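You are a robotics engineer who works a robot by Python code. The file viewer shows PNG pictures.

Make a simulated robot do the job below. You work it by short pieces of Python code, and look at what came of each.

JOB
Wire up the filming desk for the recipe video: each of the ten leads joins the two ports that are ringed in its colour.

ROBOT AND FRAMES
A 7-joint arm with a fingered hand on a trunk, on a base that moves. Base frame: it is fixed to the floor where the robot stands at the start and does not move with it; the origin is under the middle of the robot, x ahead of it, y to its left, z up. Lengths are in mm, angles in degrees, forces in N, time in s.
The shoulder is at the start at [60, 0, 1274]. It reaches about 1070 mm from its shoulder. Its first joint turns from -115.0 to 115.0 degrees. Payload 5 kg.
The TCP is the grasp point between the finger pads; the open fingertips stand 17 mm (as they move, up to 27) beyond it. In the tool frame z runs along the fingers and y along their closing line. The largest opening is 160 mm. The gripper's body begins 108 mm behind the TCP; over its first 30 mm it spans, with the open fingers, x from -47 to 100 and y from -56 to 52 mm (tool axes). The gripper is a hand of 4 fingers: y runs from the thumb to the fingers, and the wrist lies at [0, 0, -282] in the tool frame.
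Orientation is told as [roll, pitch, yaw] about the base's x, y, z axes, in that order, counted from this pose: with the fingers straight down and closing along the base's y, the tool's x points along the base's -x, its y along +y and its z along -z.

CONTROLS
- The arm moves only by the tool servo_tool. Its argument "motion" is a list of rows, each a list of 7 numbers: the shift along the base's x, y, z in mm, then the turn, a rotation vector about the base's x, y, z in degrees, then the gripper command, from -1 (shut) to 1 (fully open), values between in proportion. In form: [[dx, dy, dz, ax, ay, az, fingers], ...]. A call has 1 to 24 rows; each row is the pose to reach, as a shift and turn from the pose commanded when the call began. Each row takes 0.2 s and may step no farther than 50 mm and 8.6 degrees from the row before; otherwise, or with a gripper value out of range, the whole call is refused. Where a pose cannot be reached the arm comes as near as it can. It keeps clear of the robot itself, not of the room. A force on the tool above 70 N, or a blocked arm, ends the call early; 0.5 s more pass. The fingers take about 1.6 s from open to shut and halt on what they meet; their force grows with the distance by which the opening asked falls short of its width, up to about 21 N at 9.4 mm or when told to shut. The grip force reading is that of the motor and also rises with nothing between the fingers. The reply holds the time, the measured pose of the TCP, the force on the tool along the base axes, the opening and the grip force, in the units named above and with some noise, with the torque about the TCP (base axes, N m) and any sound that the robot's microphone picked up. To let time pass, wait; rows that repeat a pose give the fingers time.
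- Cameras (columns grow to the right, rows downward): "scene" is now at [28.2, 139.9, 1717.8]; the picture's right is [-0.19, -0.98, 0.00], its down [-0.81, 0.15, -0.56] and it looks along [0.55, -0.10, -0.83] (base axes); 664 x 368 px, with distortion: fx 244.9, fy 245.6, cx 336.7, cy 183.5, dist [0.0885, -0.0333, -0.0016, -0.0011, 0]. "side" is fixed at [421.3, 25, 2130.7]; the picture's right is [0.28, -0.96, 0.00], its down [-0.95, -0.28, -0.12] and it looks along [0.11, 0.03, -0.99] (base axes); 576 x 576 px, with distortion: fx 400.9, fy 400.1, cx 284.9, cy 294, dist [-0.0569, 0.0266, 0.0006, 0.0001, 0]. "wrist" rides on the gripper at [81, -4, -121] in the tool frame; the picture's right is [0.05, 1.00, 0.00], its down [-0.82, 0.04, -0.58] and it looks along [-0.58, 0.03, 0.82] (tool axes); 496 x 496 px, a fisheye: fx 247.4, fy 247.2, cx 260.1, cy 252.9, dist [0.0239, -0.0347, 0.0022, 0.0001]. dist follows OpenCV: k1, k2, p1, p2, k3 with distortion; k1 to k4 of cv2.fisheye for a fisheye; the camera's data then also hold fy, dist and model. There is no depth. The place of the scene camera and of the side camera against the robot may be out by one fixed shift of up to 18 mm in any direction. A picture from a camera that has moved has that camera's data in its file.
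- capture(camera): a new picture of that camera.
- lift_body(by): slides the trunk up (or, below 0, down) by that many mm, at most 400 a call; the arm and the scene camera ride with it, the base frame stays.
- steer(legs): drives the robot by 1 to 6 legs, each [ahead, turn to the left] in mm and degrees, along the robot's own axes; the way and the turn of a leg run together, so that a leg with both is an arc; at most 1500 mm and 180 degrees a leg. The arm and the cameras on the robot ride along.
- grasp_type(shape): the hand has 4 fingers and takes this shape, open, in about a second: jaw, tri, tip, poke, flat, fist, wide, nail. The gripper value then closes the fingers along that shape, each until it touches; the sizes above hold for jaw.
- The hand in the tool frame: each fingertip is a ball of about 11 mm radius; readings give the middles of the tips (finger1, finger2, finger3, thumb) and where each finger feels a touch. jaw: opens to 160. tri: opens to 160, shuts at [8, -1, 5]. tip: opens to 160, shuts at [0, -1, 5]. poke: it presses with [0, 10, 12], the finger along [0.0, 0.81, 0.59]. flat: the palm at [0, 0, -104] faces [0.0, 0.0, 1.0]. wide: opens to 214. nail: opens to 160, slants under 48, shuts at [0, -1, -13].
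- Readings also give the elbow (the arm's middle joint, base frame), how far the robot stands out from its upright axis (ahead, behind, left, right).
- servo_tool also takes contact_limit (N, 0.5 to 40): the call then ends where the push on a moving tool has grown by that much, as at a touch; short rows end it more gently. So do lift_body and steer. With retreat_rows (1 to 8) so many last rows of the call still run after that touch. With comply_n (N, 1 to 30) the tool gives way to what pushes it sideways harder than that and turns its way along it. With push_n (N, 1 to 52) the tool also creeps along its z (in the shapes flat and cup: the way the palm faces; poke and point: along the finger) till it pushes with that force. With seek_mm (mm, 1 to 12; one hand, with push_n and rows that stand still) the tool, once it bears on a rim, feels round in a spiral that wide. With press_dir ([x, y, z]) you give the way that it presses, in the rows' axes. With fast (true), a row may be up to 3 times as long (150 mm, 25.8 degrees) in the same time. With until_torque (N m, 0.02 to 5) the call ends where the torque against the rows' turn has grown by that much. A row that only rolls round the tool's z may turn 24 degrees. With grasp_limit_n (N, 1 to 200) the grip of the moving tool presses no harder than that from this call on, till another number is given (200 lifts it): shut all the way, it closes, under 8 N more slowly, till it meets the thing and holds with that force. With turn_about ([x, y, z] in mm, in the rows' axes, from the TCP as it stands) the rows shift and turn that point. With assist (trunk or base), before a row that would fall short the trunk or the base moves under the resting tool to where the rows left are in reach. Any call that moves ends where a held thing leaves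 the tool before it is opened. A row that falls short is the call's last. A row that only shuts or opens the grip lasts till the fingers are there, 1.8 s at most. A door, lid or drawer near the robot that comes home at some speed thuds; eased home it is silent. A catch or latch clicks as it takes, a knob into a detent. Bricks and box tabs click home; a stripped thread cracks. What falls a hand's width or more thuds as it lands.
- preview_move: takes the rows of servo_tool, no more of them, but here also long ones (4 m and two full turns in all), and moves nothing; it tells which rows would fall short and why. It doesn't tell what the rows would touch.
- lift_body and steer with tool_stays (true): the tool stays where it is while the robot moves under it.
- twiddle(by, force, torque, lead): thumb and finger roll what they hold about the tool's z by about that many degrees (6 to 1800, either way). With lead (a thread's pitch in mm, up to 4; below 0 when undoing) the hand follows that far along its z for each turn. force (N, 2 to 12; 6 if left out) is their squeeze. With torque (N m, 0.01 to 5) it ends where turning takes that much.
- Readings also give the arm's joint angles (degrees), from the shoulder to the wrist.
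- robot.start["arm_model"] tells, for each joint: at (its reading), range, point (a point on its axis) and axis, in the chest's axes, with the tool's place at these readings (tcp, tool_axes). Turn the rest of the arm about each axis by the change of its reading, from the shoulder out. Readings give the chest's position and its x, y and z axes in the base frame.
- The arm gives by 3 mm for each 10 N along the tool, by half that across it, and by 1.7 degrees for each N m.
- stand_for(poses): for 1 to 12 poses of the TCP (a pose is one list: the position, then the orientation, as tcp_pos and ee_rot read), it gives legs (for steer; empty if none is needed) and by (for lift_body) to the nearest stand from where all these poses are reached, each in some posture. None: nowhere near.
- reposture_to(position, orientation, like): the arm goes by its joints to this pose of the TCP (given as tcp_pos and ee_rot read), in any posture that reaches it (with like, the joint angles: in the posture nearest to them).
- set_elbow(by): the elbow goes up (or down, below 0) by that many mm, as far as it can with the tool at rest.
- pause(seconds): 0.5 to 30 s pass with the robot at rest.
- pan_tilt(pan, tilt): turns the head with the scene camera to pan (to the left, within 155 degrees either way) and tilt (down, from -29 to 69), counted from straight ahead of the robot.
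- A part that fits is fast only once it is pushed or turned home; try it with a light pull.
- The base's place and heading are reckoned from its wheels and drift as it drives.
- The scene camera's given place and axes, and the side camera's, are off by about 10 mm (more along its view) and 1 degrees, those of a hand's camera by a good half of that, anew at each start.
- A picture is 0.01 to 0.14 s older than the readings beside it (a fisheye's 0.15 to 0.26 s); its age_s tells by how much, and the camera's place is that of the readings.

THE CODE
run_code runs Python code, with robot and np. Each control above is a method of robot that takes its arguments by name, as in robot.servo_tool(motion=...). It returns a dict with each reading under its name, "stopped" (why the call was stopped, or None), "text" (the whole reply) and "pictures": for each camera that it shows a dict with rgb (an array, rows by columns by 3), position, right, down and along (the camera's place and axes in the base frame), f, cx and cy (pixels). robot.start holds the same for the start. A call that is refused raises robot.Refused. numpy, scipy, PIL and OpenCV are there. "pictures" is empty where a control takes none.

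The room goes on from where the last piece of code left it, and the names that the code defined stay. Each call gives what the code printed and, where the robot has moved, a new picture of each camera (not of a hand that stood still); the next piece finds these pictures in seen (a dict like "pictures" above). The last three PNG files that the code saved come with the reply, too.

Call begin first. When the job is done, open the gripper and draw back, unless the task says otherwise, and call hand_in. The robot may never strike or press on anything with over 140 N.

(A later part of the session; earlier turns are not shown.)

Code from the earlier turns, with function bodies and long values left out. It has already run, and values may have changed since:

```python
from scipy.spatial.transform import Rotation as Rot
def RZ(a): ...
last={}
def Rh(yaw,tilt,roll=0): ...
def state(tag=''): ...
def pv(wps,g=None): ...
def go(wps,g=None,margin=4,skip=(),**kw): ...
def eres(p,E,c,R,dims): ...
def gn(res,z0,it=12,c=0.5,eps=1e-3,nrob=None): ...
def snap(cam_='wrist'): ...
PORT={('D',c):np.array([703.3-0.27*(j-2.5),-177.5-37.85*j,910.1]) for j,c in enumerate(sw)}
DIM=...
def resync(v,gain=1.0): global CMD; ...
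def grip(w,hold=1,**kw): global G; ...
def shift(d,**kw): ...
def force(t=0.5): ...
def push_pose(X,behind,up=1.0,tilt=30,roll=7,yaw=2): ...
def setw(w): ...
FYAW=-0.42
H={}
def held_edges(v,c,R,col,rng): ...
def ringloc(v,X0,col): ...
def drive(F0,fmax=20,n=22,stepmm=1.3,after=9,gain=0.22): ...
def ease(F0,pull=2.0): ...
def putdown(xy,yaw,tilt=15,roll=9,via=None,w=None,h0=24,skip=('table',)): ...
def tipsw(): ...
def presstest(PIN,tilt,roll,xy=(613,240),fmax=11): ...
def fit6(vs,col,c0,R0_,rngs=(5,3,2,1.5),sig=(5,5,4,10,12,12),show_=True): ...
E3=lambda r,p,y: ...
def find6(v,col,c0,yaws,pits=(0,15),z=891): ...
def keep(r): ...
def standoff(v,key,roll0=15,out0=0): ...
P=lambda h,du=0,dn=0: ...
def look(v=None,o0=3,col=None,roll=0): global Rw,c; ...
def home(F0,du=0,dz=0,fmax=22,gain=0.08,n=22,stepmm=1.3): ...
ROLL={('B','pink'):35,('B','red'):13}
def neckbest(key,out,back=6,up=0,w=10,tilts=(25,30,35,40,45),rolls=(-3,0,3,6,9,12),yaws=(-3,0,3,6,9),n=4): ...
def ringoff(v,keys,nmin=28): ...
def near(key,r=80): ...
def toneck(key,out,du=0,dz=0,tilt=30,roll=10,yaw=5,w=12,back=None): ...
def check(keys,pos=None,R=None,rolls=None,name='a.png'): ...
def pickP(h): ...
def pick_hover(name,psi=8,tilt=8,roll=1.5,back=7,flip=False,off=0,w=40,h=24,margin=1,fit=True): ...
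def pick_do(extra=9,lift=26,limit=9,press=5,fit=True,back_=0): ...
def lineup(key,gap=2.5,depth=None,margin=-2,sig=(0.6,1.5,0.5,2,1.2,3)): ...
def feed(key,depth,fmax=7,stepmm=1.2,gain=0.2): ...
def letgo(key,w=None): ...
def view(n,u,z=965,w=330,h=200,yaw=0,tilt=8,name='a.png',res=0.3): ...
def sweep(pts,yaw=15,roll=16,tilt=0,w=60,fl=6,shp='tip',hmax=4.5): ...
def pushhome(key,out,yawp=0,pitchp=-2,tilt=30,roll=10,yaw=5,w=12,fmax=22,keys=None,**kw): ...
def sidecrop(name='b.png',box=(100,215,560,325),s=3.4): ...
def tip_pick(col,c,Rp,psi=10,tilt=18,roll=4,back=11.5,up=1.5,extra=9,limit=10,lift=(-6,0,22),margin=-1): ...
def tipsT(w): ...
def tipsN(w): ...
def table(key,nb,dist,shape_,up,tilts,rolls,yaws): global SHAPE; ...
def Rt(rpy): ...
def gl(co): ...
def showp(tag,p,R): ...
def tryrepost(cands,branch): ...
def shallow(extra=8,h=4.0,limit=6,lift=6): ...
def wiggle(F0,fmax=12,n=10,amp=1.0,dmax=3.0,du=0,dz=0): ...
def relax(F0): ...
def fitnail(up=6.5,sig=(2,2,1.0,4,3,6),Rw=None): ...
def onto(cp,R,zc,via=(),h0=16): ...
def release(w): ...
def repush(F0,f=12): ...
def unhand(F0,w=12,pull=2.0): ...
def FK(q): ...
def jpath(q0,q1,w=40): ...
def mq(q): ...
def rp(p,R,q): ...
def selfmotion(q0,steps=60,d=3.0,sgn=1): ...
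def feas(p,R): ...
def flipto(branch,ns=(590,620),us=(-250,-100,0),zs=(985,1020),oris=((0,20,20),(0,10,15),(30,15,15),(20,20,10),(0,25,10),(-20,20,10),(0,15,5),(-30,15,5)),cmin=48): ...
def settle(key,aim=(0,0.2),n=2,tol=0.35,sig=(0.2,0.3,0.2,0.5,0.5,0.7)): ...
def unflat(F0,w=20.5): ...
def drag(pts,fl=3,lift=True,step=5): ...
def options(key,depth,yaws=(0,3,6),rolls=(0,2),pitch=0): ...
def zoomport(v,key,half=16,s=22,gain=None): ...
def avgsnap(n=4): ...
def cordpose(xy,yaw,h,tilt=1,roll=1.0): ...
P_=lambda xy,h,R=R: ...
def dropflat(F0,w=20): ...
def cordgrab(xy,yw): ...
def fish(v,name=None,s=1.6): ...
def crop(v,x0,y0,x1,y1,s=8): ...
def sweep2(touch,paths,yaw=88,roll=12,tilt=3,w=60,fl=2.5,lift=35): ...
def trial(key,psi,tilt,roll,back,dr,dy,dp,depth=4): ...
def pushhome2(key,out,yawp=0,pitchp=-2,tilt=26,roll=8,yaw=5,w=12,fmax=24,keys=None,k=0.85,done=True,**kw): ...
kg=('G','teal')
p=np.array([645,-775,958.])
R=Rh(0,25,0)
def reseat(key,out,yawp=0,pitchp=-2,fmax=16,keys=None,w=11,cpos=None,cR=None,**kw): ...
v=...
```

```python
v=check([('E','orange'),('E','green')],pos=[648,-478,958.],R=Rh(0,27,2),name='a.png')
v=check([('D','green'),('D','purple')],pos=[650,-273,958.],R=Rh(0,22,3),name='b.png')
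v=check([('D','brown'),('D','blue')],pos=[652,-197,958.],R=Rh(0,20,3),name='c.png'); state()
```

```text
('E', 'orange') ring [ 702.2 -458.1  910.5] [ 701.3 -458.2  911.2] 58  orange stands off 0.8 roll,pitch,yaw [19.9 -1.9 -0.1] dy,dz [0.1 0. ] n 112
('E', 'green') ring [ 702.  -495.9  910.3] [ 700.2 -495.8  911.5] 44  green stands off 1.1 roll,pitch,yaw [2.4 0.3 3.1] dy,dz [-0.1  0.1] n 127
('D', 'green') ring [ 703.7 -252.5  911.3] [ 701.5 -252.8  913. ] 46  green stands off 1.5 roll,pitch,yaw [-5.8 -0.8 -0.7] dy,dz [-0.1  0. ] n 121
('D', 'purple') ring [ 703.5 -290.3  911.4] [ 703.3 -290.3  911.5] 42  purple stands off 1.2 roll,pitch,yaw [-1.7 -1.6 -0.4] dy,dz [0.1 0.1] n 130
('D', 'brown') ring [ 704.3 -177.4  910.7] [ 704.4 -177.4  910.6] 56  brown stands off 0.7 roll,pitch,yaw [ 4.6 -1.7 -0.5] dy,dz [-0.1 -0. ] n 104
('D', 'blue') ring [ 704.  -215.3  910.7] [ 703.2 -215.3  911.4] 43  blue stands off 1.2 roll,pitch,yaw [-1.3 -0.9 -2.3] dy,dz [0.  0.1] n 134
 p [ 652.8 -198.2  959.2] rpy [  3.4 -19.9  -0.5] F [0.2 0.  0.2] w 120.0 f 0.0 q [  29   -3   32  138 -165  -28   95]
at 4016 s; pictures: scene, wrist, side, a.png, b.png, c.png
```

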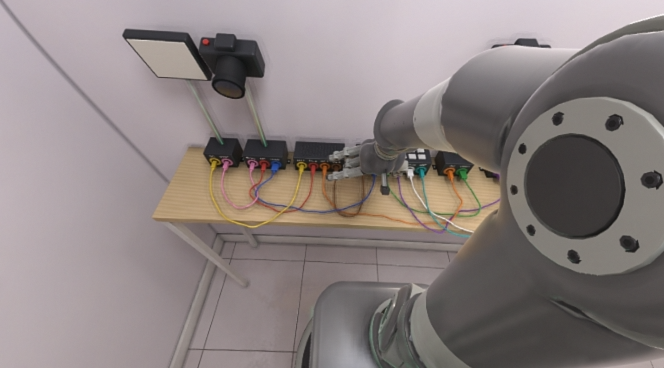

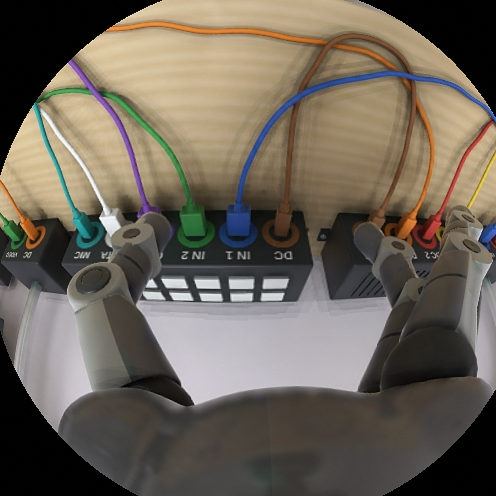

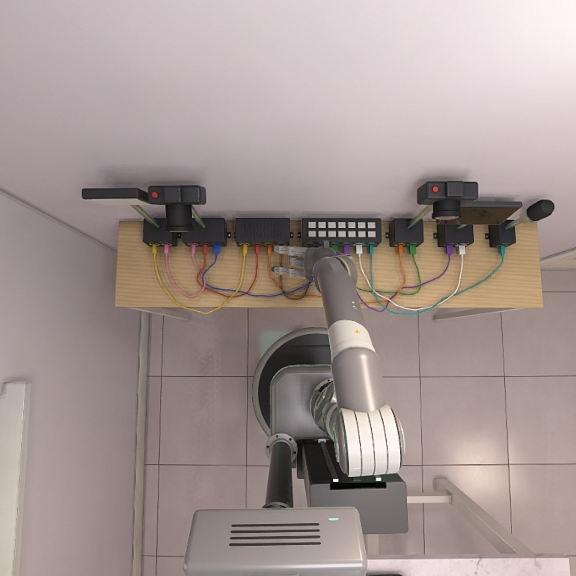

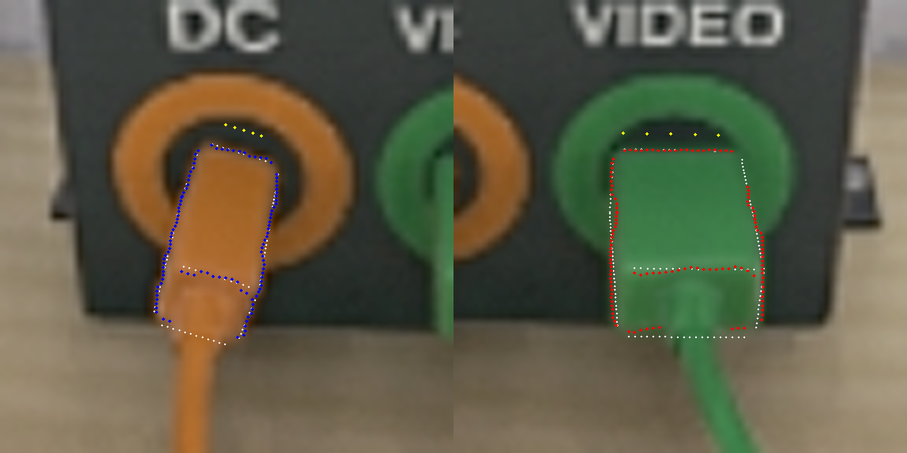

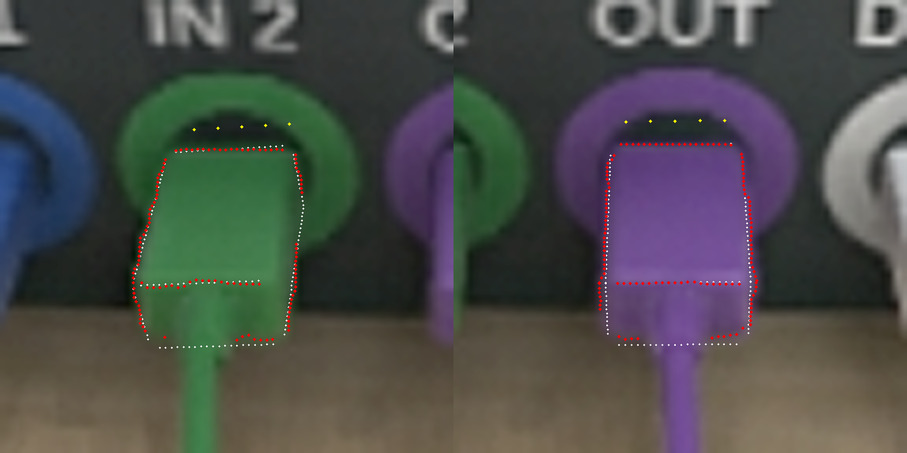

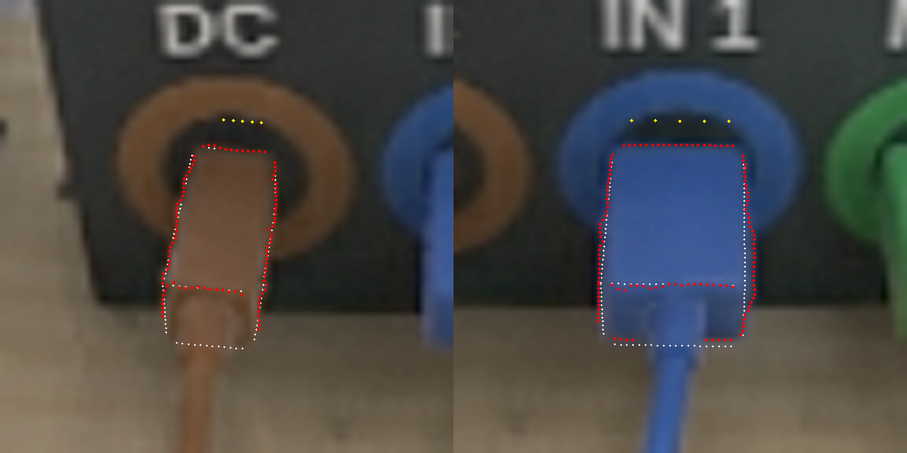

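```python
import io,contextlib
def so(v,k):
    b=io.StringIO()
    with contextlib.redirect_stdout(b): o=standoff(v,k,ROLL.get(k,0))
    t=b.getvalue()
    try:
        s=float(t.split('stands off')[1].split()[0]); a=t.split('roll,pitch,yaw')[1].split(']')[0].strip(' [').split()
        return [s]+[float(x) for x in a]
    except Exception: return None
SURV={}
def survey(us,tilt=22,yaw=0,roll=3,dn=52,z=958.,span=42,nrep=2,reset=True):
    ks=[k for k in PORT if any(abs(PORT[k][1]-u)<span for u in us)]
    if reset:
        for k in ks: SURV[k]=[]
    for u in us:
        n=703.6+0.0073*(u+272)
        go([(np.array([n-dn,u,z]),Rh(yaw,tilt,roll))],margin=1); setw(120); force()
        for i in range(nrep):
            v=snap()
            for k in ks:
                if abs(PORT[k][1]-u)<span:
                    o=so(v,k)
                    if o: SURV[k].append(o)
        resync(v,.7)
    for k in sorted(ks,key=lambda k:PORT[k][1]):
        a=np.array(SURV[k]); print(k,'median',np.median(a,0).round(1),'all',a[:,0].tolist())
survey([-180,-200,-235,-270,-305,-345],tilt=21)
```

```text
('D', 'teal') median [-0.3 17.2 -1.2 -0.4] all [-0.3, -0.3]
('D', 'white') median [ 0.5 -0.8 -3.5  1.8] all [0.9, 0.9, 0.1, 0.1]
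('D', 'purple') median [ 0.8 -1.8 -2.2 -1. ] all [1.2, 1.3, 0.2, 0.3]
('D', 'green') median [ 1.  -6.6 -1.7 -0.7] all [1.0, 1.0, 1.1, 1.0]
('D', 'blue') median [ 0.9 -1.3 -1.8 -1.5] all [1.1, 1.1, 0.9, 0.8, 0.8, 0.9]
('D', 'brown') median [ 0.8  6.4 -1.5 -0.2] all [0.9, 0.9, 0.8, 0.8]
at 4032 s; pictures: scene, wrist, side
```

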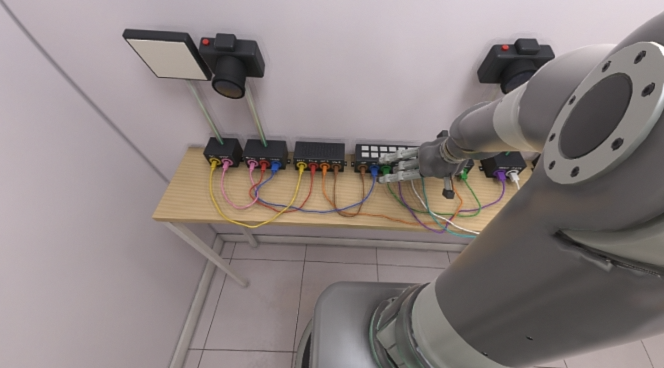

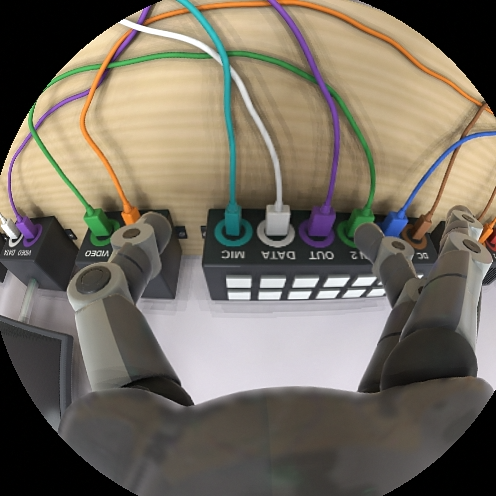

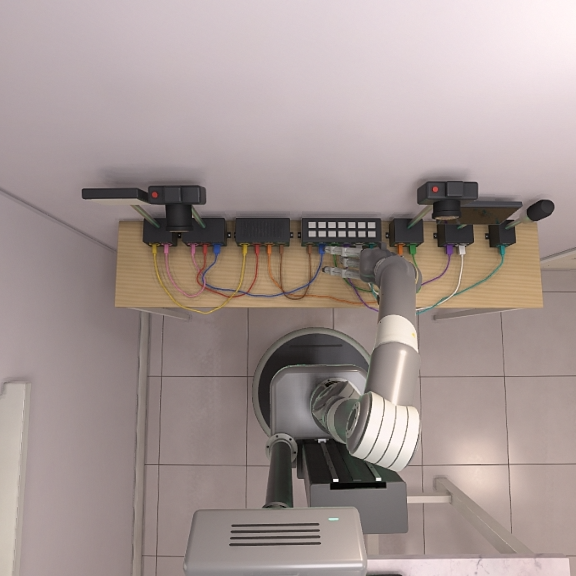

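```python
def so2(v,k):
    col=k[1]; d=DIM[col]; f_=ringloc(v,PORT[k],col)
    if f_ is None: return None
    X=f_['X']; ray=X-v['position']; ray/=np.linalg.norm(ray); r0=ROLL.get(k,0)
    def W(z):
        R2=RZ(FYAW)@Rot.from_euler('xyz',[r0+z[1],z[2]-2,z[3]],degrees=True).as_matrix()
        return X+ray*z[6]-R2[:,0]*(d[0]/2+0.5+z[0])+RZ(FYAW)@[0,z[4],z[5]],R2
    z=np.zeros(8)
    for rng in (4,2.5,1.5,1.5):
        E=held_edges(v,*W(z),col,rng); n=len(E['S'])
        z=gn(lambda z_:np.r_[eres(v,E,*W(z_),d)+z_[7],z_/[5,8,3,4,.3,.1,3,0.3]],z,nrob=n,it=6).x
    return [0.5+z[0],r0+z[1],z[2]-2,z[3],z[6],z[7]]
VIEWS=[]
def survey(us,tilt=22,yaw=0,roll=3,dn=52,z=958.,span=45,reset=True):
    ks=[k for k in PORT if any(abs(PORT[k][1]-u)<span for u in us)]
    if reset:
        for k in ks: SURV[k]=[]
    for u in us:
        n=703.6+0.0073*(u+272)
        go([(np.array([n-dn,u,z]),Rh(yaw,tilt,roll))],margin=1); setw(130); force()
        v=snap(); VIEWS.append(v)
        for k in ks:
            if abs(PORT[k][1]-u)<span:
                o=so2(v,k); o1=so(v,k)
                if o and o1: SURV[k].append(o+[o1[0]])
        resync(v,.7)
    for k in sorted(ks,key=lambda k:PORT[k][1]):
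        a=np.array(SURV[k]); print(k,'median',np.median(a,0).round(1),'new',a[:,0].round(1).tolist(),'old',a[:,-1].tolist())
survey([-345,-325,-305,-270,-250,-235,-200,-180],tilt=21)
survey([-345],tilt=24,reset=False)
go([(np.array([635,-400,965.]),Rh(0,26,3))],margin=1)
survey([-460,-478,-495,-615,-632,-650],tilt=27,roll=2,dn=54)
```

```text
('D', 'teal') median [-0.1 14.6 -1.  -0.3 -0.1  0.1 -0. ] new [-0.2, 0.1] old [-0.2, 0.1]
('D', 'white') median [ 0.9 -0.1 -2.9  2.2  1.1 -0.1  1. ] new [1.0, 0.9, -0.0] old [1.1, 1.0, 0.2]
('D', 'purple') median [ 0.9 -0.8 -1.2 -0.9 -0.1  0.2  0.8] new [0.9, 0.8, 1.3, 1.0] old [0.6, 0.5, 1.1, 1.1]
('D', 'green') median [ 1.3 -4.9 -1.4 -0.9  0.1  0.1  1.4] new [1.3, 1.4, 1.1] old [1.4, 1.4, 1.1]
('D', 'blue') median [ 1.1 -0.6 -1.2 -1.5  0.1  0.2  1. ] new [1.0, 1.1, 1.3, 1.1] old [0.8, 1.2, 1.1, 0.9]
('D', 'brown') median [ 0.7  8.4 -1.5 -0.4 -0.4  0.1  0.6] new [0.6, 0.8] old [0.6, 0.7]
('D', 'teal') median [-0.2 14.7 -1.  -0.2 -0.1  0.1 -0.2] new [-0.2, 0.1, -0.3] old [-0.2, 0.1, -0.4]
('D', 'white') median [ 0.5 -0.1 -3.6  2.2  1.1 -0.1  0.6] new [1.0, 0.9, -0.0, -0.0] old [1.1, 1.0, 0.2, 0.2]
('F', 'white') median [ 0.3  1.4 -3.7  2.6  0.9 -0.   0.4] new [-0.2, 0.3, 0.3] old [-0.1, 0.5, 0.4]
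('F', 'purple') median [ 0.4 -5.6 -0.3 -0.5 -0.4  0.2  0.3] new [-0.1, 0.9, 0.4] old [-0.1, 0.9, 0.3]
('E', 'green') median [ 0.7  2.8 -0.6  3.1 -0.3  0.2  0.8] new [0.7, 0.6, 1.2] old [0.6, 0.8, 1.0]
('E', 'orange') median [ 0.7 19.  -2.6 -0.5 -0.3  0.1  0.7] new [0.4, 0.7, 0.7] old [0.4, 0.7, 0.7]
at 4064 s; pictures: scene, wrist, side
```

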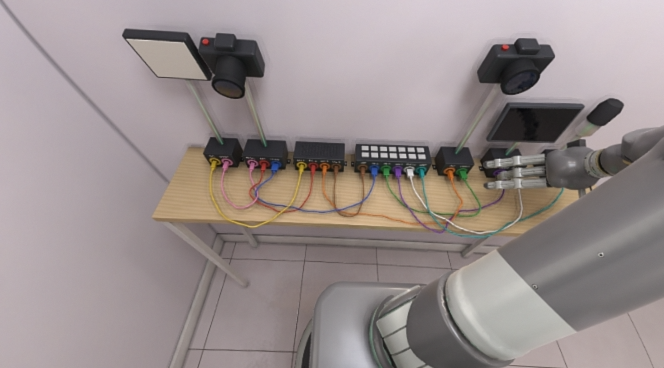

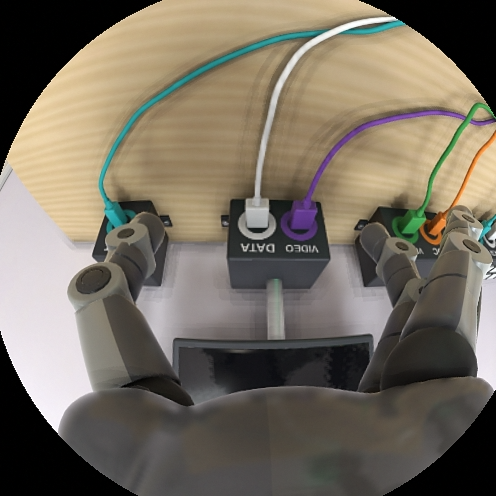

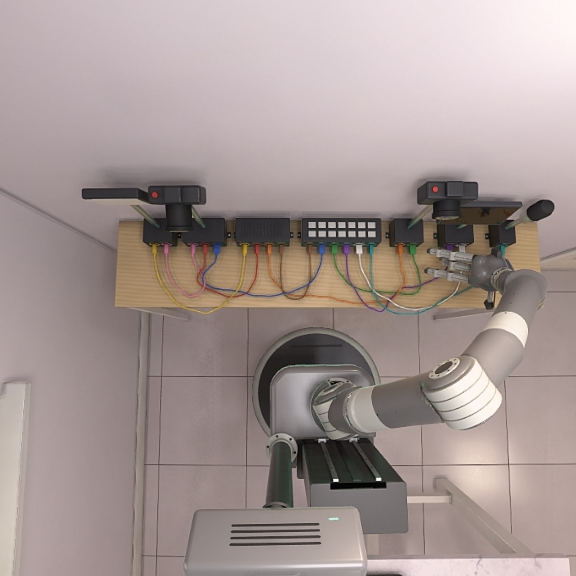

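```python
for k in [('E','green'),('E','orange'),('D','purple'),('D','green'),('D','blue'),('D','brown')]:
    print(k); neckbest(k,0.6,back=8.5 if DIM[k[1]][1]>15 else 6.5,up=-1,w=10.5,tilts=(30,35,40,45),rolls=(0,3,6,9,12),yaws=(-3,0,3,6),n=3)
```

```text
('E', 'green')
(7.3, 45, 12, 6, [(7.3, ('f2', 'rEorange'), 's'), (9.8, ('f2', 'pEorange'), 's'), (11.1, ('f2', 'rEorange'), 'h')])
(7.1, 40, 12, 6, [(7.1, ('f2', 'rEorange'), 's'), (9.7, ('f2', 'pEorange'), 's'), (10.8, ('f2', 'rEorange'), 'h')])
(6.8, 35, 12, 6, [(6.8, ('f2', 'rEorange'), 's'), (9.6, ('f2', 'pEorange'), 's'), (10.4, ('f2', 'rEorange'), 'h')])
('E', 'orange')
(2.3, 45, 6, -3, [(2.3, ('th', 'pEgreen'), 's'), (2.3, ('th', 'rEgreen'), 's'), (4.6, ('f1', 'table'), 'h')])
(2.1, 40, 6, -3, [(2.1, ('th', 'pEgreen'), 's'), (2.1, ('th', 'rEgreen'), 's'), (4.1, ('f3', 'D'), 'h')])
(1.9, 40, 3, 0, [(1.9, ('th', 'pEgreen'), 's'), (2.2, ('th', 'rEgreen'), 's'), (3.3, ('f1', 'table'), 'h')])
('D', 'purple')
(2.3, 45, 6, 0, [(2.3, ('th', 'rDwhite'), 's'), (2.7, ('th', 'pDwhite'), 's'), (3.0, ('f2', 'rDgreen'), 's')])
(2.3, 45, 9, -3, [(2.3, ('th', 'rDwhite'), 's'), (2.9, ('th', 'pDwhite'), 's'), (3.1, ('f2', 'rDgreen'), 's')])
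(2.2, 40, 3, 3, [(2.2, ('th', 'rDwhite'), 's'), (2.3, ('th', 'pDwhite'), 's'), (2.7, ('f2', 'rDgreen'), 's')])
('D', 'green')
(2.3, 45, 6, 0, [(2.3, ('th', 'rDpurple'), 's'), (2.9, ('th', 'pDpurple'), 's'), (3.0, ('f2', 'rDblue'), 's')])
(2.3, 45, 9, -3, [(2.3, ('th', 'rDpurple'), 's'), (3.1, ('f2', 'rDblue'), 's'), (3.1, ('th', 'pDpurple'), 's')])
(2.2, 40, 3, 3, [(2.2, ('th', 'rDpurple'), 's'), (2.5, ('th', 'pDpurple'), 's'), (2.7, ('f2', 'rDblue'), 's')])
('D', 'blue')
(2.3, 45, 6, 0, [(2.3, ('th', 'rDgreen'), 's'), (2.9, ('th', 'pDgreen'), 's'), (3.0, ('f2', 'rDbrown'), 's')])
(2.3, 45, 9, -3, [(2.3, ('th', 'rDgreen'), 's'), (3.1, ('f2', 'rDbrown'), 's'), (3.1, ('th', 'pDgreen'), 's')])
(2.2, 40, 3, 3, [(2.2, ('th', 'rDgreen'), 's'), (2.5, ('th', 'pDgreen'), 's'), (2.7, ('f2', 'rDbrown'), 's')])
('D', 'brown')
(2.2, 45, 6, -3, [(2.2, ('th', 'pDblue'), 's'), (2.2, ('th', 'rDblue'), 's'), (5.0, ('f1', 'table'), 'h')])
(1.9, 40, 6, -3, [(1.9, ('th', 'rDblue'), 's'), (2.0, ('th', 'pDblue'), 's'), (3.8, ('f3', 'C'), 'h')])
(1.8, 40, 3, 0, [(1.8, ('th', 'pDblue'), 's'), (2.0, ('th', 'rDblue'), 's'), (3.7, ('f1', 'table'), 'h')])
at 4064 s; pictures: none, as the robot has not moved
```

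```python
for k in [('E','green'),('E','orange'),('D','purple'),('D','green'),('D','blue'),('D','brown')]:
    print(k,[(t,{a:round(b) for a,b in feas(*push_pose(PORT[k],37,up=-1,tilt=t,roll=6,yaw=0)).items()}) for t in (30,35,42)])
setw(40)
go([(np.array([635,-500,962.]),Rh(3,32,8))],margin=1)
v=reseat(('E','green'),0.5,yawp=3,pitchp=-0.6,tilt=35,roll=10,yaw=5,keys=[('E','orange'),('E','green')],cpos=[648,-478,958.],cR=Rh(0,27,2))
```

```text
('E', 'green') [(30, {1: 12, -1: 19}), (35, {1: 16, -1: 16}), (42, {-1: 12, 1: 12})]
('E', 'orange') [(30, {1: 10, -1: 14}), (35, {-1: 11, 1: 11}), (42, {-1: 8, 1: 8})]
('D', 'purple') [(30, {1: -5, -1: 2}), (35, {-1: -2}), (42, {1: -6, -1: -6})]
('D', 'green') [(30, {-1: 1, 1: -2}), (35, {-1: -3}), (42, {1: -8, -1: -8})]
('D', 'blue') [(30, {-1: 0, 1: 0}), (35, {-1: -3}), (42, {1: -8, -1: -8})]
('D', 'brown') [(30, {-1: 1}), (35, {1: -3, -1: -3}), (42, {1: -8, -1: -8})]
rings 2 [-0.  -0.6  0.9]
   th at [-7.2, -9.1, 10.1] rel [-7.6  9.4  6. ] world [ 674.8 -505.   909.1]
at neck p [ 661.9 -498.7  914.4] rpy [ 10.1 -35.3   4.7] F [-1.2 -0.4  0.1] w 11.0 f 0.0 q [  69   20   21  126 -116  -40   -2]
neck w 5.2 F [-2.1  0.6  0.5]
0.0:(-4.1,-0.5,0.1) 0.2:(-6.7,-1.0,0.4) 0.5:(-10.1,-0.5,0.8) 0.5:(-13.9,-1.7,-0.1) 0.5:(-14.1,-1.8,0.0) 0.6:(-18.5,-1.4,0.1)
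relaxed [-2.  -0.8  0.1]
('E', 'orange') ring [ 702.2 -458.2  909.6] [ 701.4 -458.4  910.1] 58  orange stands off 0.7 roll,pitch,yaw [19.2 -2.8 -0.4] dy,dz [0.2 0.1] n 111
('E', 'green') ring [ 702.  -496.1  909.4] [ 701.1 -496.   910. ] 42  green stands off 0.6 roll,pitch,yaw [ 5.9 -1.   3.8] dy,dz [ 0.3 -0. ] n 136
at 4096 s; pictures: scene, wrist, side, b.png, a.png
```

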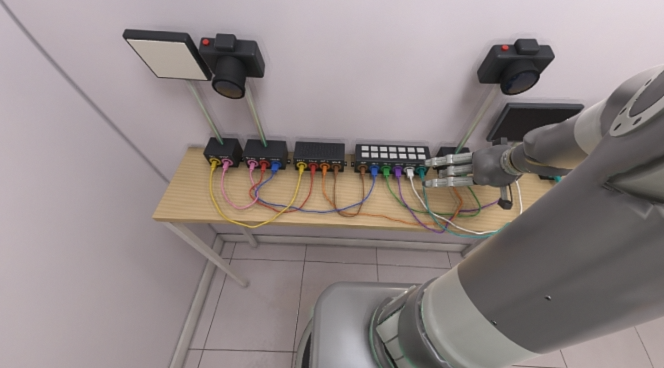

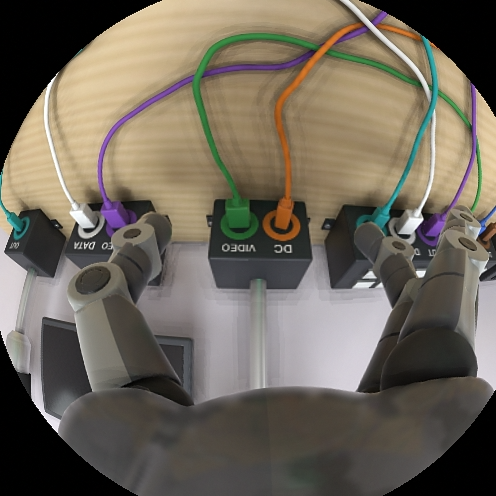

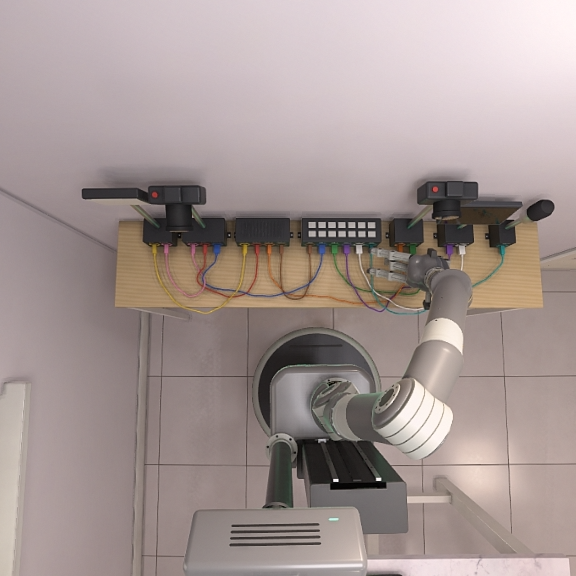

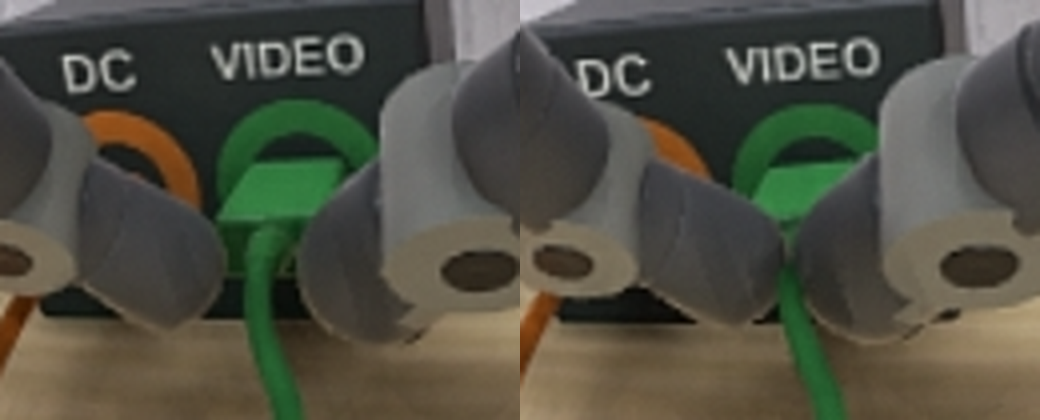

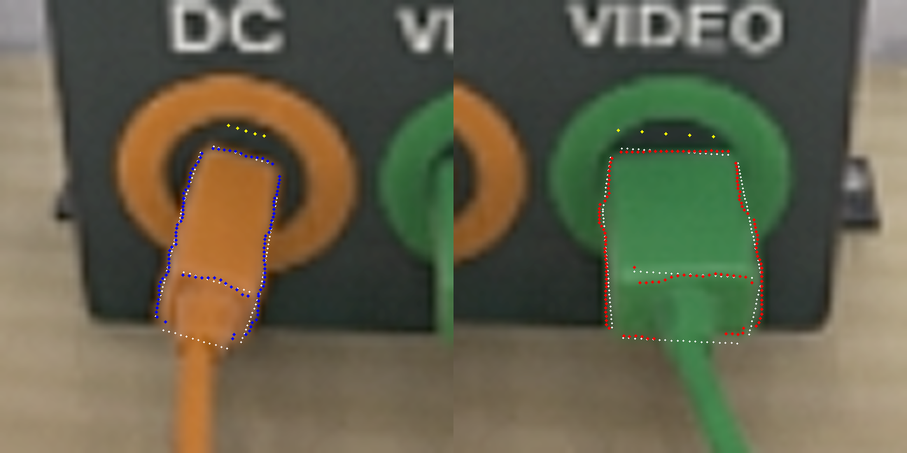

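```python
setw(40)
v=reseat(('E','orange'),0.5,yawp=-0.4,pitchp=-2.6,tilt=40,roll=6,yaw=-2,w=10.5,keys=[('E','orange'),('E','green')],cpos=[648,-478,958.],cR=Rh(0,27,2))
for k in [('D','purple'),('D','green'),('D','blue'),('D','brown')]:
    print(k); res=neckbest(k,0.6,back=8.5 if DIM[k[1]][1]>15 else 6.5,up=-1,w=10,tilts=(20,24,28),rolls=(0,2,4,6,9),yaws=(-3,0,3,6),n=0)
    for r_ in res[:4]: print(r_,{a:round(b) for a,b in feas(*push_pose(PORT[k],37,up=-1,tilt=r_[1],roll=r_[2],yaw=r_[3])).items()})
```

```text
rings 1 [-0.3 -0.7  1.5]
at neck p [ 662.9 -457.   912.1] rpy [  5.8 -39.9  -2.3] F [-0.2  0.1  0. ] w 9.8 f 0.0 q [ 76  15  34 139 -86 -25 -30]
neck w 2.1 F [-2.1 -0.4  0.2]
0.2:(-5.2,-0.0,1.0) 0.5:(-7.1,-0.4,0.7) 0.2:(-9.4,-0.5,0.6) 0.4:(-12.8,-0.7,0.6) 0.5:(-15.2,-0.5,-1.4) 0.5:(-20.0,-1.0,-1.6)
relaxed [-0.2 -0.5  0.7]
('E', 'orange') ring [ 702.2 -459.5  910.3] [ 701.1 -459.6  911.1] 58  orange stands off -0.2 roll,pitch,yaw [18.8 -1.5 -1.2] dy,dz [0.4 0.1] n 109
('E', 'green') ring [ 702.  -497.4  910.3] [ 700.8 -497.3  911. ] 43  green stands off 0.2 roll,pitch,yaw [ 1.3 -2.3  3.8] dy,dz [0. 0.] n 137
('D', 'purple')
(1.8, 28, 6, 0, [(1.8, ('th', 'rDwhite'), 's'), (2.1, ('f2', 'rDgreen'), 's'), (2.1, ('th', 'pDwhite'), 's')]) {1: 3, -1: 3}
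(1.7, 28, 9, -3, [(1.7, ('th', 'rDwhite'), 's'), (1.9, ('f3', 'D'), 'h'), (2.5, ('f2', 'rDgreen'), 's')]) {1: 3, -1: 3}
(1.6, 24, 6, 0, [(1.6, ('th', 'rDwhite'), 's'), (1.8, ('th', 'pDwhite'), 's'), (1.9, ('f2', 'rDgreen'), 's')]) {1: 6, -1: 6}
(1.6, 28, 2, 3, [(1.6, ('f2', 'rDgreen'), 's'), (2.0, ('th', 'pDwhite'), 's'), (2.4, ('th', 'rDwhite'), 's')]) {1: 3, -1: 3}
('D', 'green')
(1.8, 28, 0, 6, [(1.8, ('th', 'pDpurple'), 's'), (2.0, ('f2', 'rDblue'), 's'), (2.5, ('th', 'rDpurple'), 's')]) {1: 2, -1: 2}
(1.8, 28, 6, 0, [(1.8, ('th', 'rDpurple'), 's'), (2.1, ('f2', 'rDblue'), 's'), (2.3, ('th', 'pDpurple'), 's')]) {1: 2, -1: 2}
(1.7, 28, 4, 3, [(1.7, ('th', 'pDpurple'), 's'), (1.7, ('th', 'rDpurple'), 's'), (2.3, ('f2', 'rDblue'), 's')]) {1: 2, -1: 2}
(1.6, 24, 6, 0, [(1.6, ('th', 'rDpurple'), 's'), (1.9, ('f2', 'rDblue'), 's'), (1.9, ('th', 'pDpurple'), 's')]) {1: 5, -1: 5}
('D', 'blue')
(1.8, 28, 0, 6, [(1.8, ('th', 'pDgreen'), 's'), (2.0, ('f2', 'rDbrown'), 's'), (2.5, ('th', 'rDgreen'), 's')]) {1: 2, -1: 2}
(1.8, 28, 6, 0, [(1.8, ('th', 'rDgreen'), 's'), (2.1, ('f2', 'rDbrown'), 's'), (2.3, ('th', 'pDgreen'), 's')]) {1: 2, -1: 2}
(1.7, 28, 4, 3, [(1.7, ('th', 'pDgreen'), 's'), (1.7, ('th', 'rDgreen'), 's'), (2.3, ('f2', 'rDbrown'), 's')]) {1: 2, -1: 2}
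(1.7, 28, 9, -3, [(1.7, ('th', 'rDgreen'), 's'), (2.5, ('f2', 'rDbrown'), 's'), (2.7, ('th', 'pDgreen'), 's')]) {1: 2, -1: 2}
('D', 'brown')
(1.1, 28, 4, 0, [(1.1, ('th', 'pDblue'), 's'), (1.6, ('th', 'rDblue'), 's'), (1.9, ('f3', 'C'), 'h')]) {1: 3, -1: 3}
(0.6, 28, 2, 3, [(0.6, ('th', 'pDblue'), 's'), (1.2, ('f3', 'pCbrown'), 'h'), (1.7, ('th', 'rDblue'), 's')]) {1: 3, -1: 3}
(0.6, 28, 6, 0, [(0.6, ('th', 'pDblue'), 's'), (1.0, ('th', 'rDblue'), 's'), (2.8, ('th', 'pDblue'), 'h')]) {1: 2, -1: 2}
(0.5, 24, 4, 0, [(0.5, ('f3', 'C'), 'h'), (0.7, ('th', 'pDblue'), 's'), (1.5, ('th', 'rDblue'), 's')]) {1: 6, -1: 0}
at 4125 s; pictures: scene, wrist, side, b.png, a.png
```

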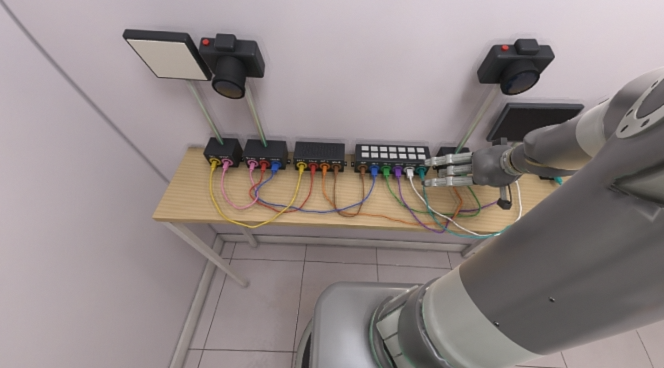

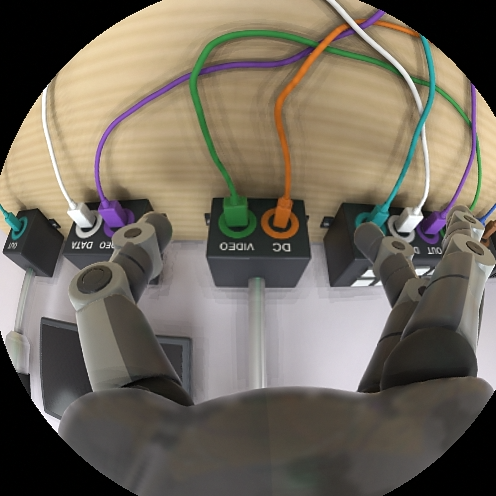

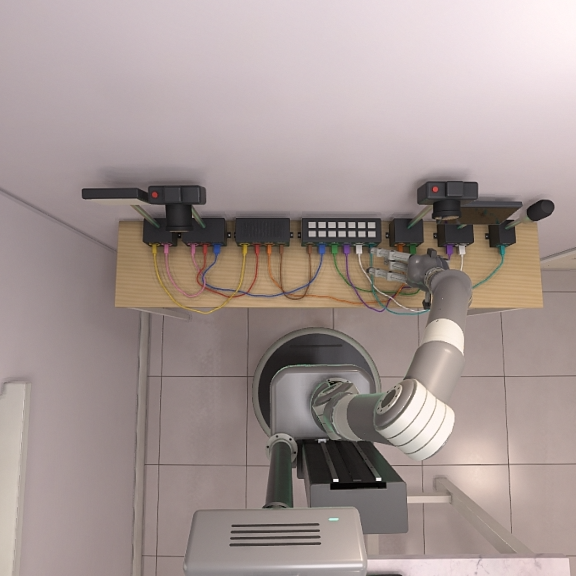

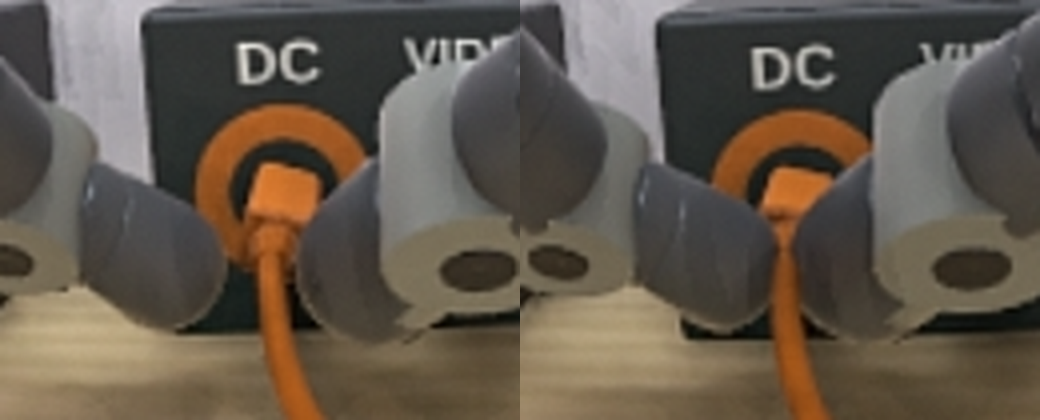

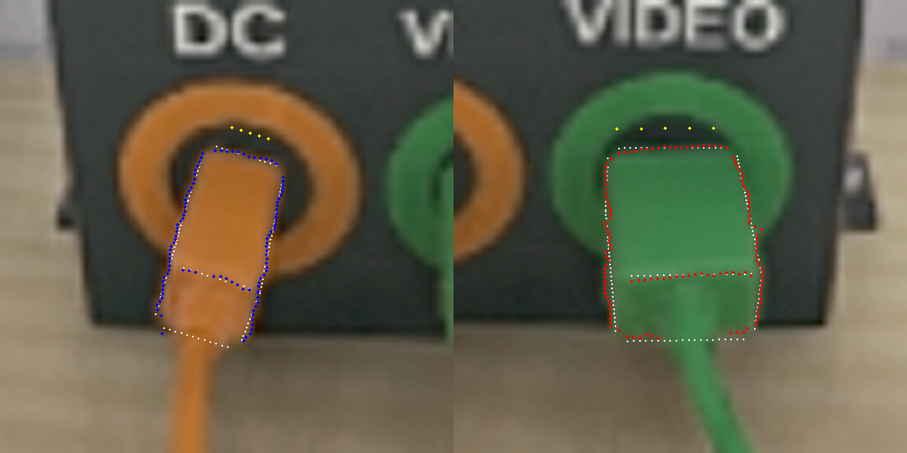

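```python
go([(np.array([635,-400,965.]),Rh(0,26,4))],margin=1)
survey([-350,-335,-310],tilt=22)
setw(40)
v=reseat(('D','purple'),0.7,yawp=-0.9,pitchp=-1.2,tilt=25,roll=6,yaw=0,w=10,fmax=15,keys=[('D','white'),('D','purple'),('D','green')],cpos=[650,-293,958.],cR=Rh(0,22,3))
```

```text
('D', 'teal') median [-0.1 16.  -2.   0.2 -0.1  0.1 -0. ] new [-0.2, -0.0] old [-0.1, -0.0]
('D', 'white') median [ 0.5 -0.9 -3.5  0.9  1.  -0.   0.5] new [0.8, 0.2, 0.5] old [1.1, 0.4, 0.5]
('D', 'purple') median [ 1.4 -0.9 -0.9 -0.6 -0.1  0.2  1.2] new [1.3, 1.5] old [1.0, 1.3]
rings 1 [ 0.  -0.3  0.8]
   th at [-8.1, -11.1, 8.9] rel [-8.1  7.3  5.5] world [ 674.6 -300.9  910.9]
at neck p [ 663.1 -290.7  916.7] rpy [  6.1 -25.1  -0.4] F [-0.4 -0.1  0.4] w 10.0 f 0.1 q [  46    5   32  141 -137  -17   44]
neck w 4.5 F [ 0.2 -0.1 -0.2]
0.4:(-1.4,-0.6,-0.2) 0.6:(-3.8,-0.3,-0.4) 0.9:(-6.6,-0.9,-0.2) 0.7:(-11.2,-0.4,0.5) 0.8:(-11.6,-1.0,0.2) 1.0:(-14.0,0.5,-0.5) 1.2:(-16.2,-1.3,0.0)
relaxed [-0.4  1.7 -0.2]
('D', 'white') ring [ 703.2 -328.3  910.6] [ 701.1 -328.   912.3] 36  white stands off 1.2 roll,pitch,yaw [-0.2 -0.6  1.2] dy,dz [-0.1 -0.1] n 135
('D', 'purple') ring [ 703.5 -290.7  910.9] [ 702.8 -290.7  911.4] 44  purple stands off 0.3 roll,pitch,yaw [-3.5  0.5 -0.6] dy,dz [0.1 0. ] n 132
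('D', 'green') ring [ 703.7 -252.8  910.9] [ 702.3 -253.2  911.9] 46  green stands off 0.5 roll,pitch,yaw [-6.  -3.  -0.3] dy,dz [0.  0.1] n 130
at 4163 s; pictures: scene, wrist, side, b.png, a.png
```

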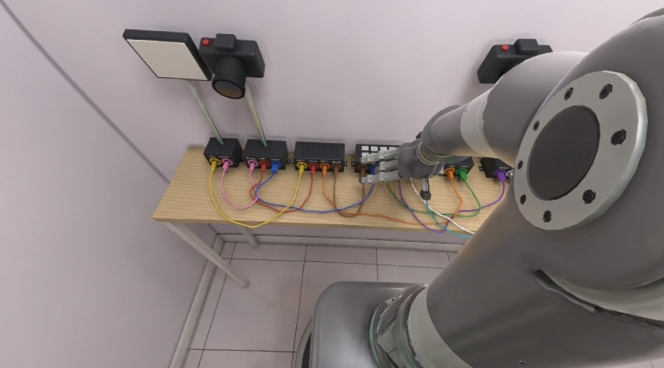

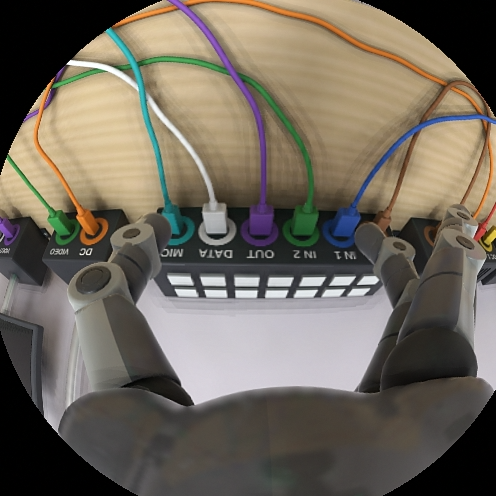

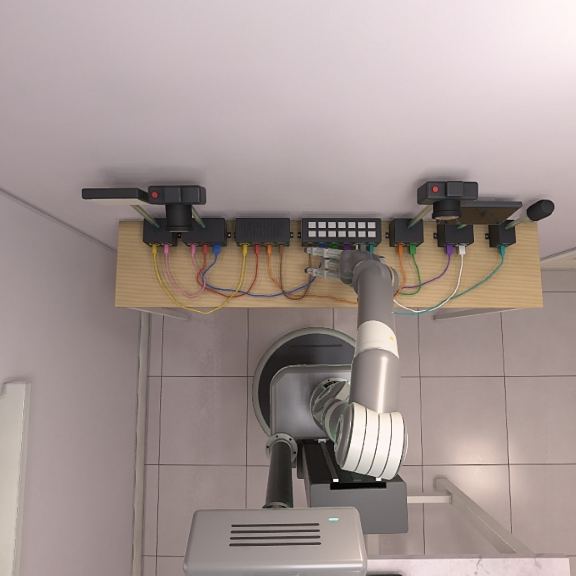

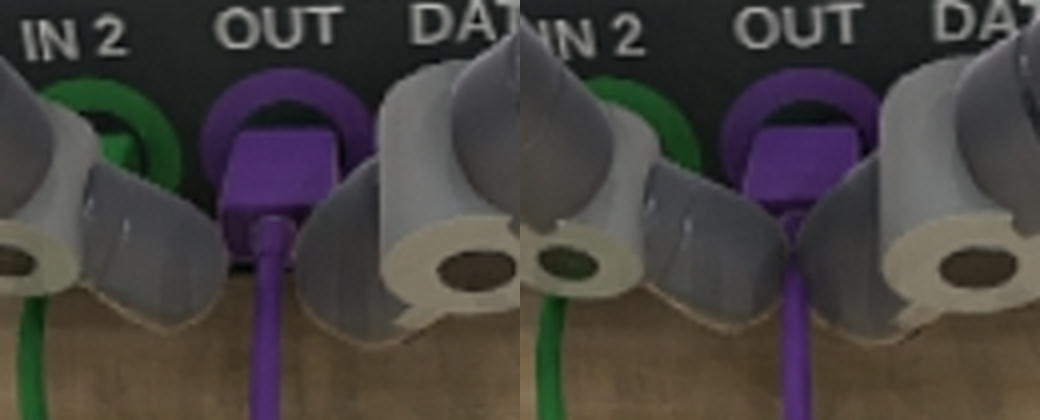

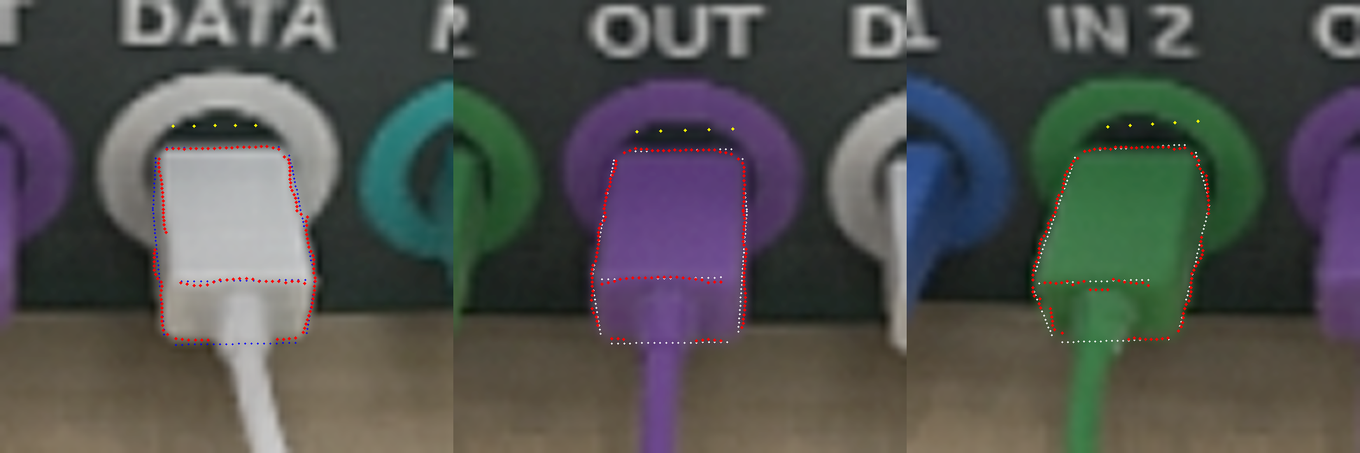

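```python
k=('D','white'); res=neckbest(k,0.6,back=8.5,up=-1,w=10,tilts=(24,28),rolls=(0,2,4,6,9),yaws=(-3,0,3,6),n=3)
v=reseat(k,0.5,yawp=1.2,pitchp=-2.5,tilt=27,roll=6,yaw=0,w=10,fmax=15,keys=[('D','teal'),('D','white'),('D','purple')],cpos=[650,-330,958.],cR=Rh(0,22,3))
v=reseat(('D','green'),0.7,yawp=-0.7,pitchp=-1.7,tilt=25,roll=6,yaw=0,w=10,fmax=15,keys=[('D','purple'),('D','green'),('D','blue')],cpos=[650,-255,958.],cR=Rh(0,21,3))
```

```text
(1.8, 28, 2, 6, [(1.8, ('th', 'rDteal'), 's'), (2.4, ('f3', 'pDblue'), 'h'), (2.7, ('f2', 'rDpurple'), 's')])
(1.8, 28, 6, 0, [(1.8, ('th', 'rDteal'), 's'), (2.1, ('f2', 'rDpurple'), 's'), (3.9, ('f2', 'pDpurple'), 's')])
(1.7, 28, 4, 3, [(1.7, ('th', 'rDteal'), 's'), (2.3, ('f2', 'rDpurple'), 's'), (3.6, ('th', 'pDteal'), 's')])
rings 1 [-0.3  0.3  0.4]
at neck p [ 661.5 -329.1  912.3] rpy [  6.4 -26.8  -0.9] F [-0. -0. -0.] w 10.0 f 0.0 q [  48    6   27  141 -124  -18   26]
neck w 0.0 F [-1.7  1.3 -0.2]
0.6:(-4.2,0.9,0.0) 0.8:(-6.2,0.9,-0.4) 1.2:(-9.0,1.8,-0.1) 1.3:(-11.6,2.1,-0.9) 1.0:(-13.7,1.6,-0.2) 2.1:(-16.4,2.6,0.1)
relaxed [-1.3  1.4 -0.1]
('D', 'teal') ring [ 702.9 -366.4  909.6] [ 702.1 -366.2  910.2] 57  teal stands off -0.0 roll,pitch,yaw [17.  -0.7 -0.1] dy,dz [-0.1  0. ] n 95
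('D', 'white') ring [ 703.2 -328.5  909.6] [ 702.7 -328.6  910. ] 37  white stands off -0.5 roll,pitch,yaw [-0.3 -1.2  0.3] dy,dz [-0.1 -0. ] n 137
('D', 'purple') ring [ 703.5 -290.7  909.6] [ 702.1 -291.1  910.6] 45  purple stands off -0.0 roll,pitch,yaw [-4.6 -1.3 -1. ] dy,dz [0.2 0.1] n 130
rings 1 [-0.6  0.2 -0.2]
   th at [-8.5, -11.5, 8.9] rel [-9.2  7.   4.8] world [ 675.7 -265.9  909.9]
at neck p [ 663.9 -255.2  915.5] rpy [  6.  -25.2  -0.7] F [-0.7 -0.1  0. ] w 9.6 f 0.1 q [  39    4   32  142 -142  -14   54]
neck w 5.2 F [-0.7 -0.5  0.2]
0.1:(-3.8,-0.1,0.6) 0.3:(-6.5,-0.7,0.7) 0.5:(-8.1,0.3,0.1) 1.0:(-10.8,-0.0,0.5) 1.8:(-14.2,-0.7,1.4) 2.0:(-17.0,-1.0,1.6)
relaxed [-1.7  1.1  0.2]
('D', 'purple') ring [ 703.5 -290.8  910.3] [ 702.3 -290.6  911.2] 40  purple stands off 0.0 roll,pitch,yaw [ 1.3 -1.2  0.4] dy,dz [0.1 0. ] n 123
('D', 'green') ring [ 703.7 -252.8  910.2] [ 700.7 -253.1  912.7] 45  green stands off -0.0 roll,pitch,yaw [-4.5 -0.1 -0.9] dy,dz [0.1 0. ] n 136
('D', 'blue') ring [ 704.  -215.1  910.4] [ 703.5 -215.3  910.8] 46  blue stands off 1.3 roll,pitch,yaw [-3.9 -1.5 -1.6] dy,dz [0.2 0.1] n 131
at 4222 s; pictures: scene, wrist, side, b.png, a.png
```

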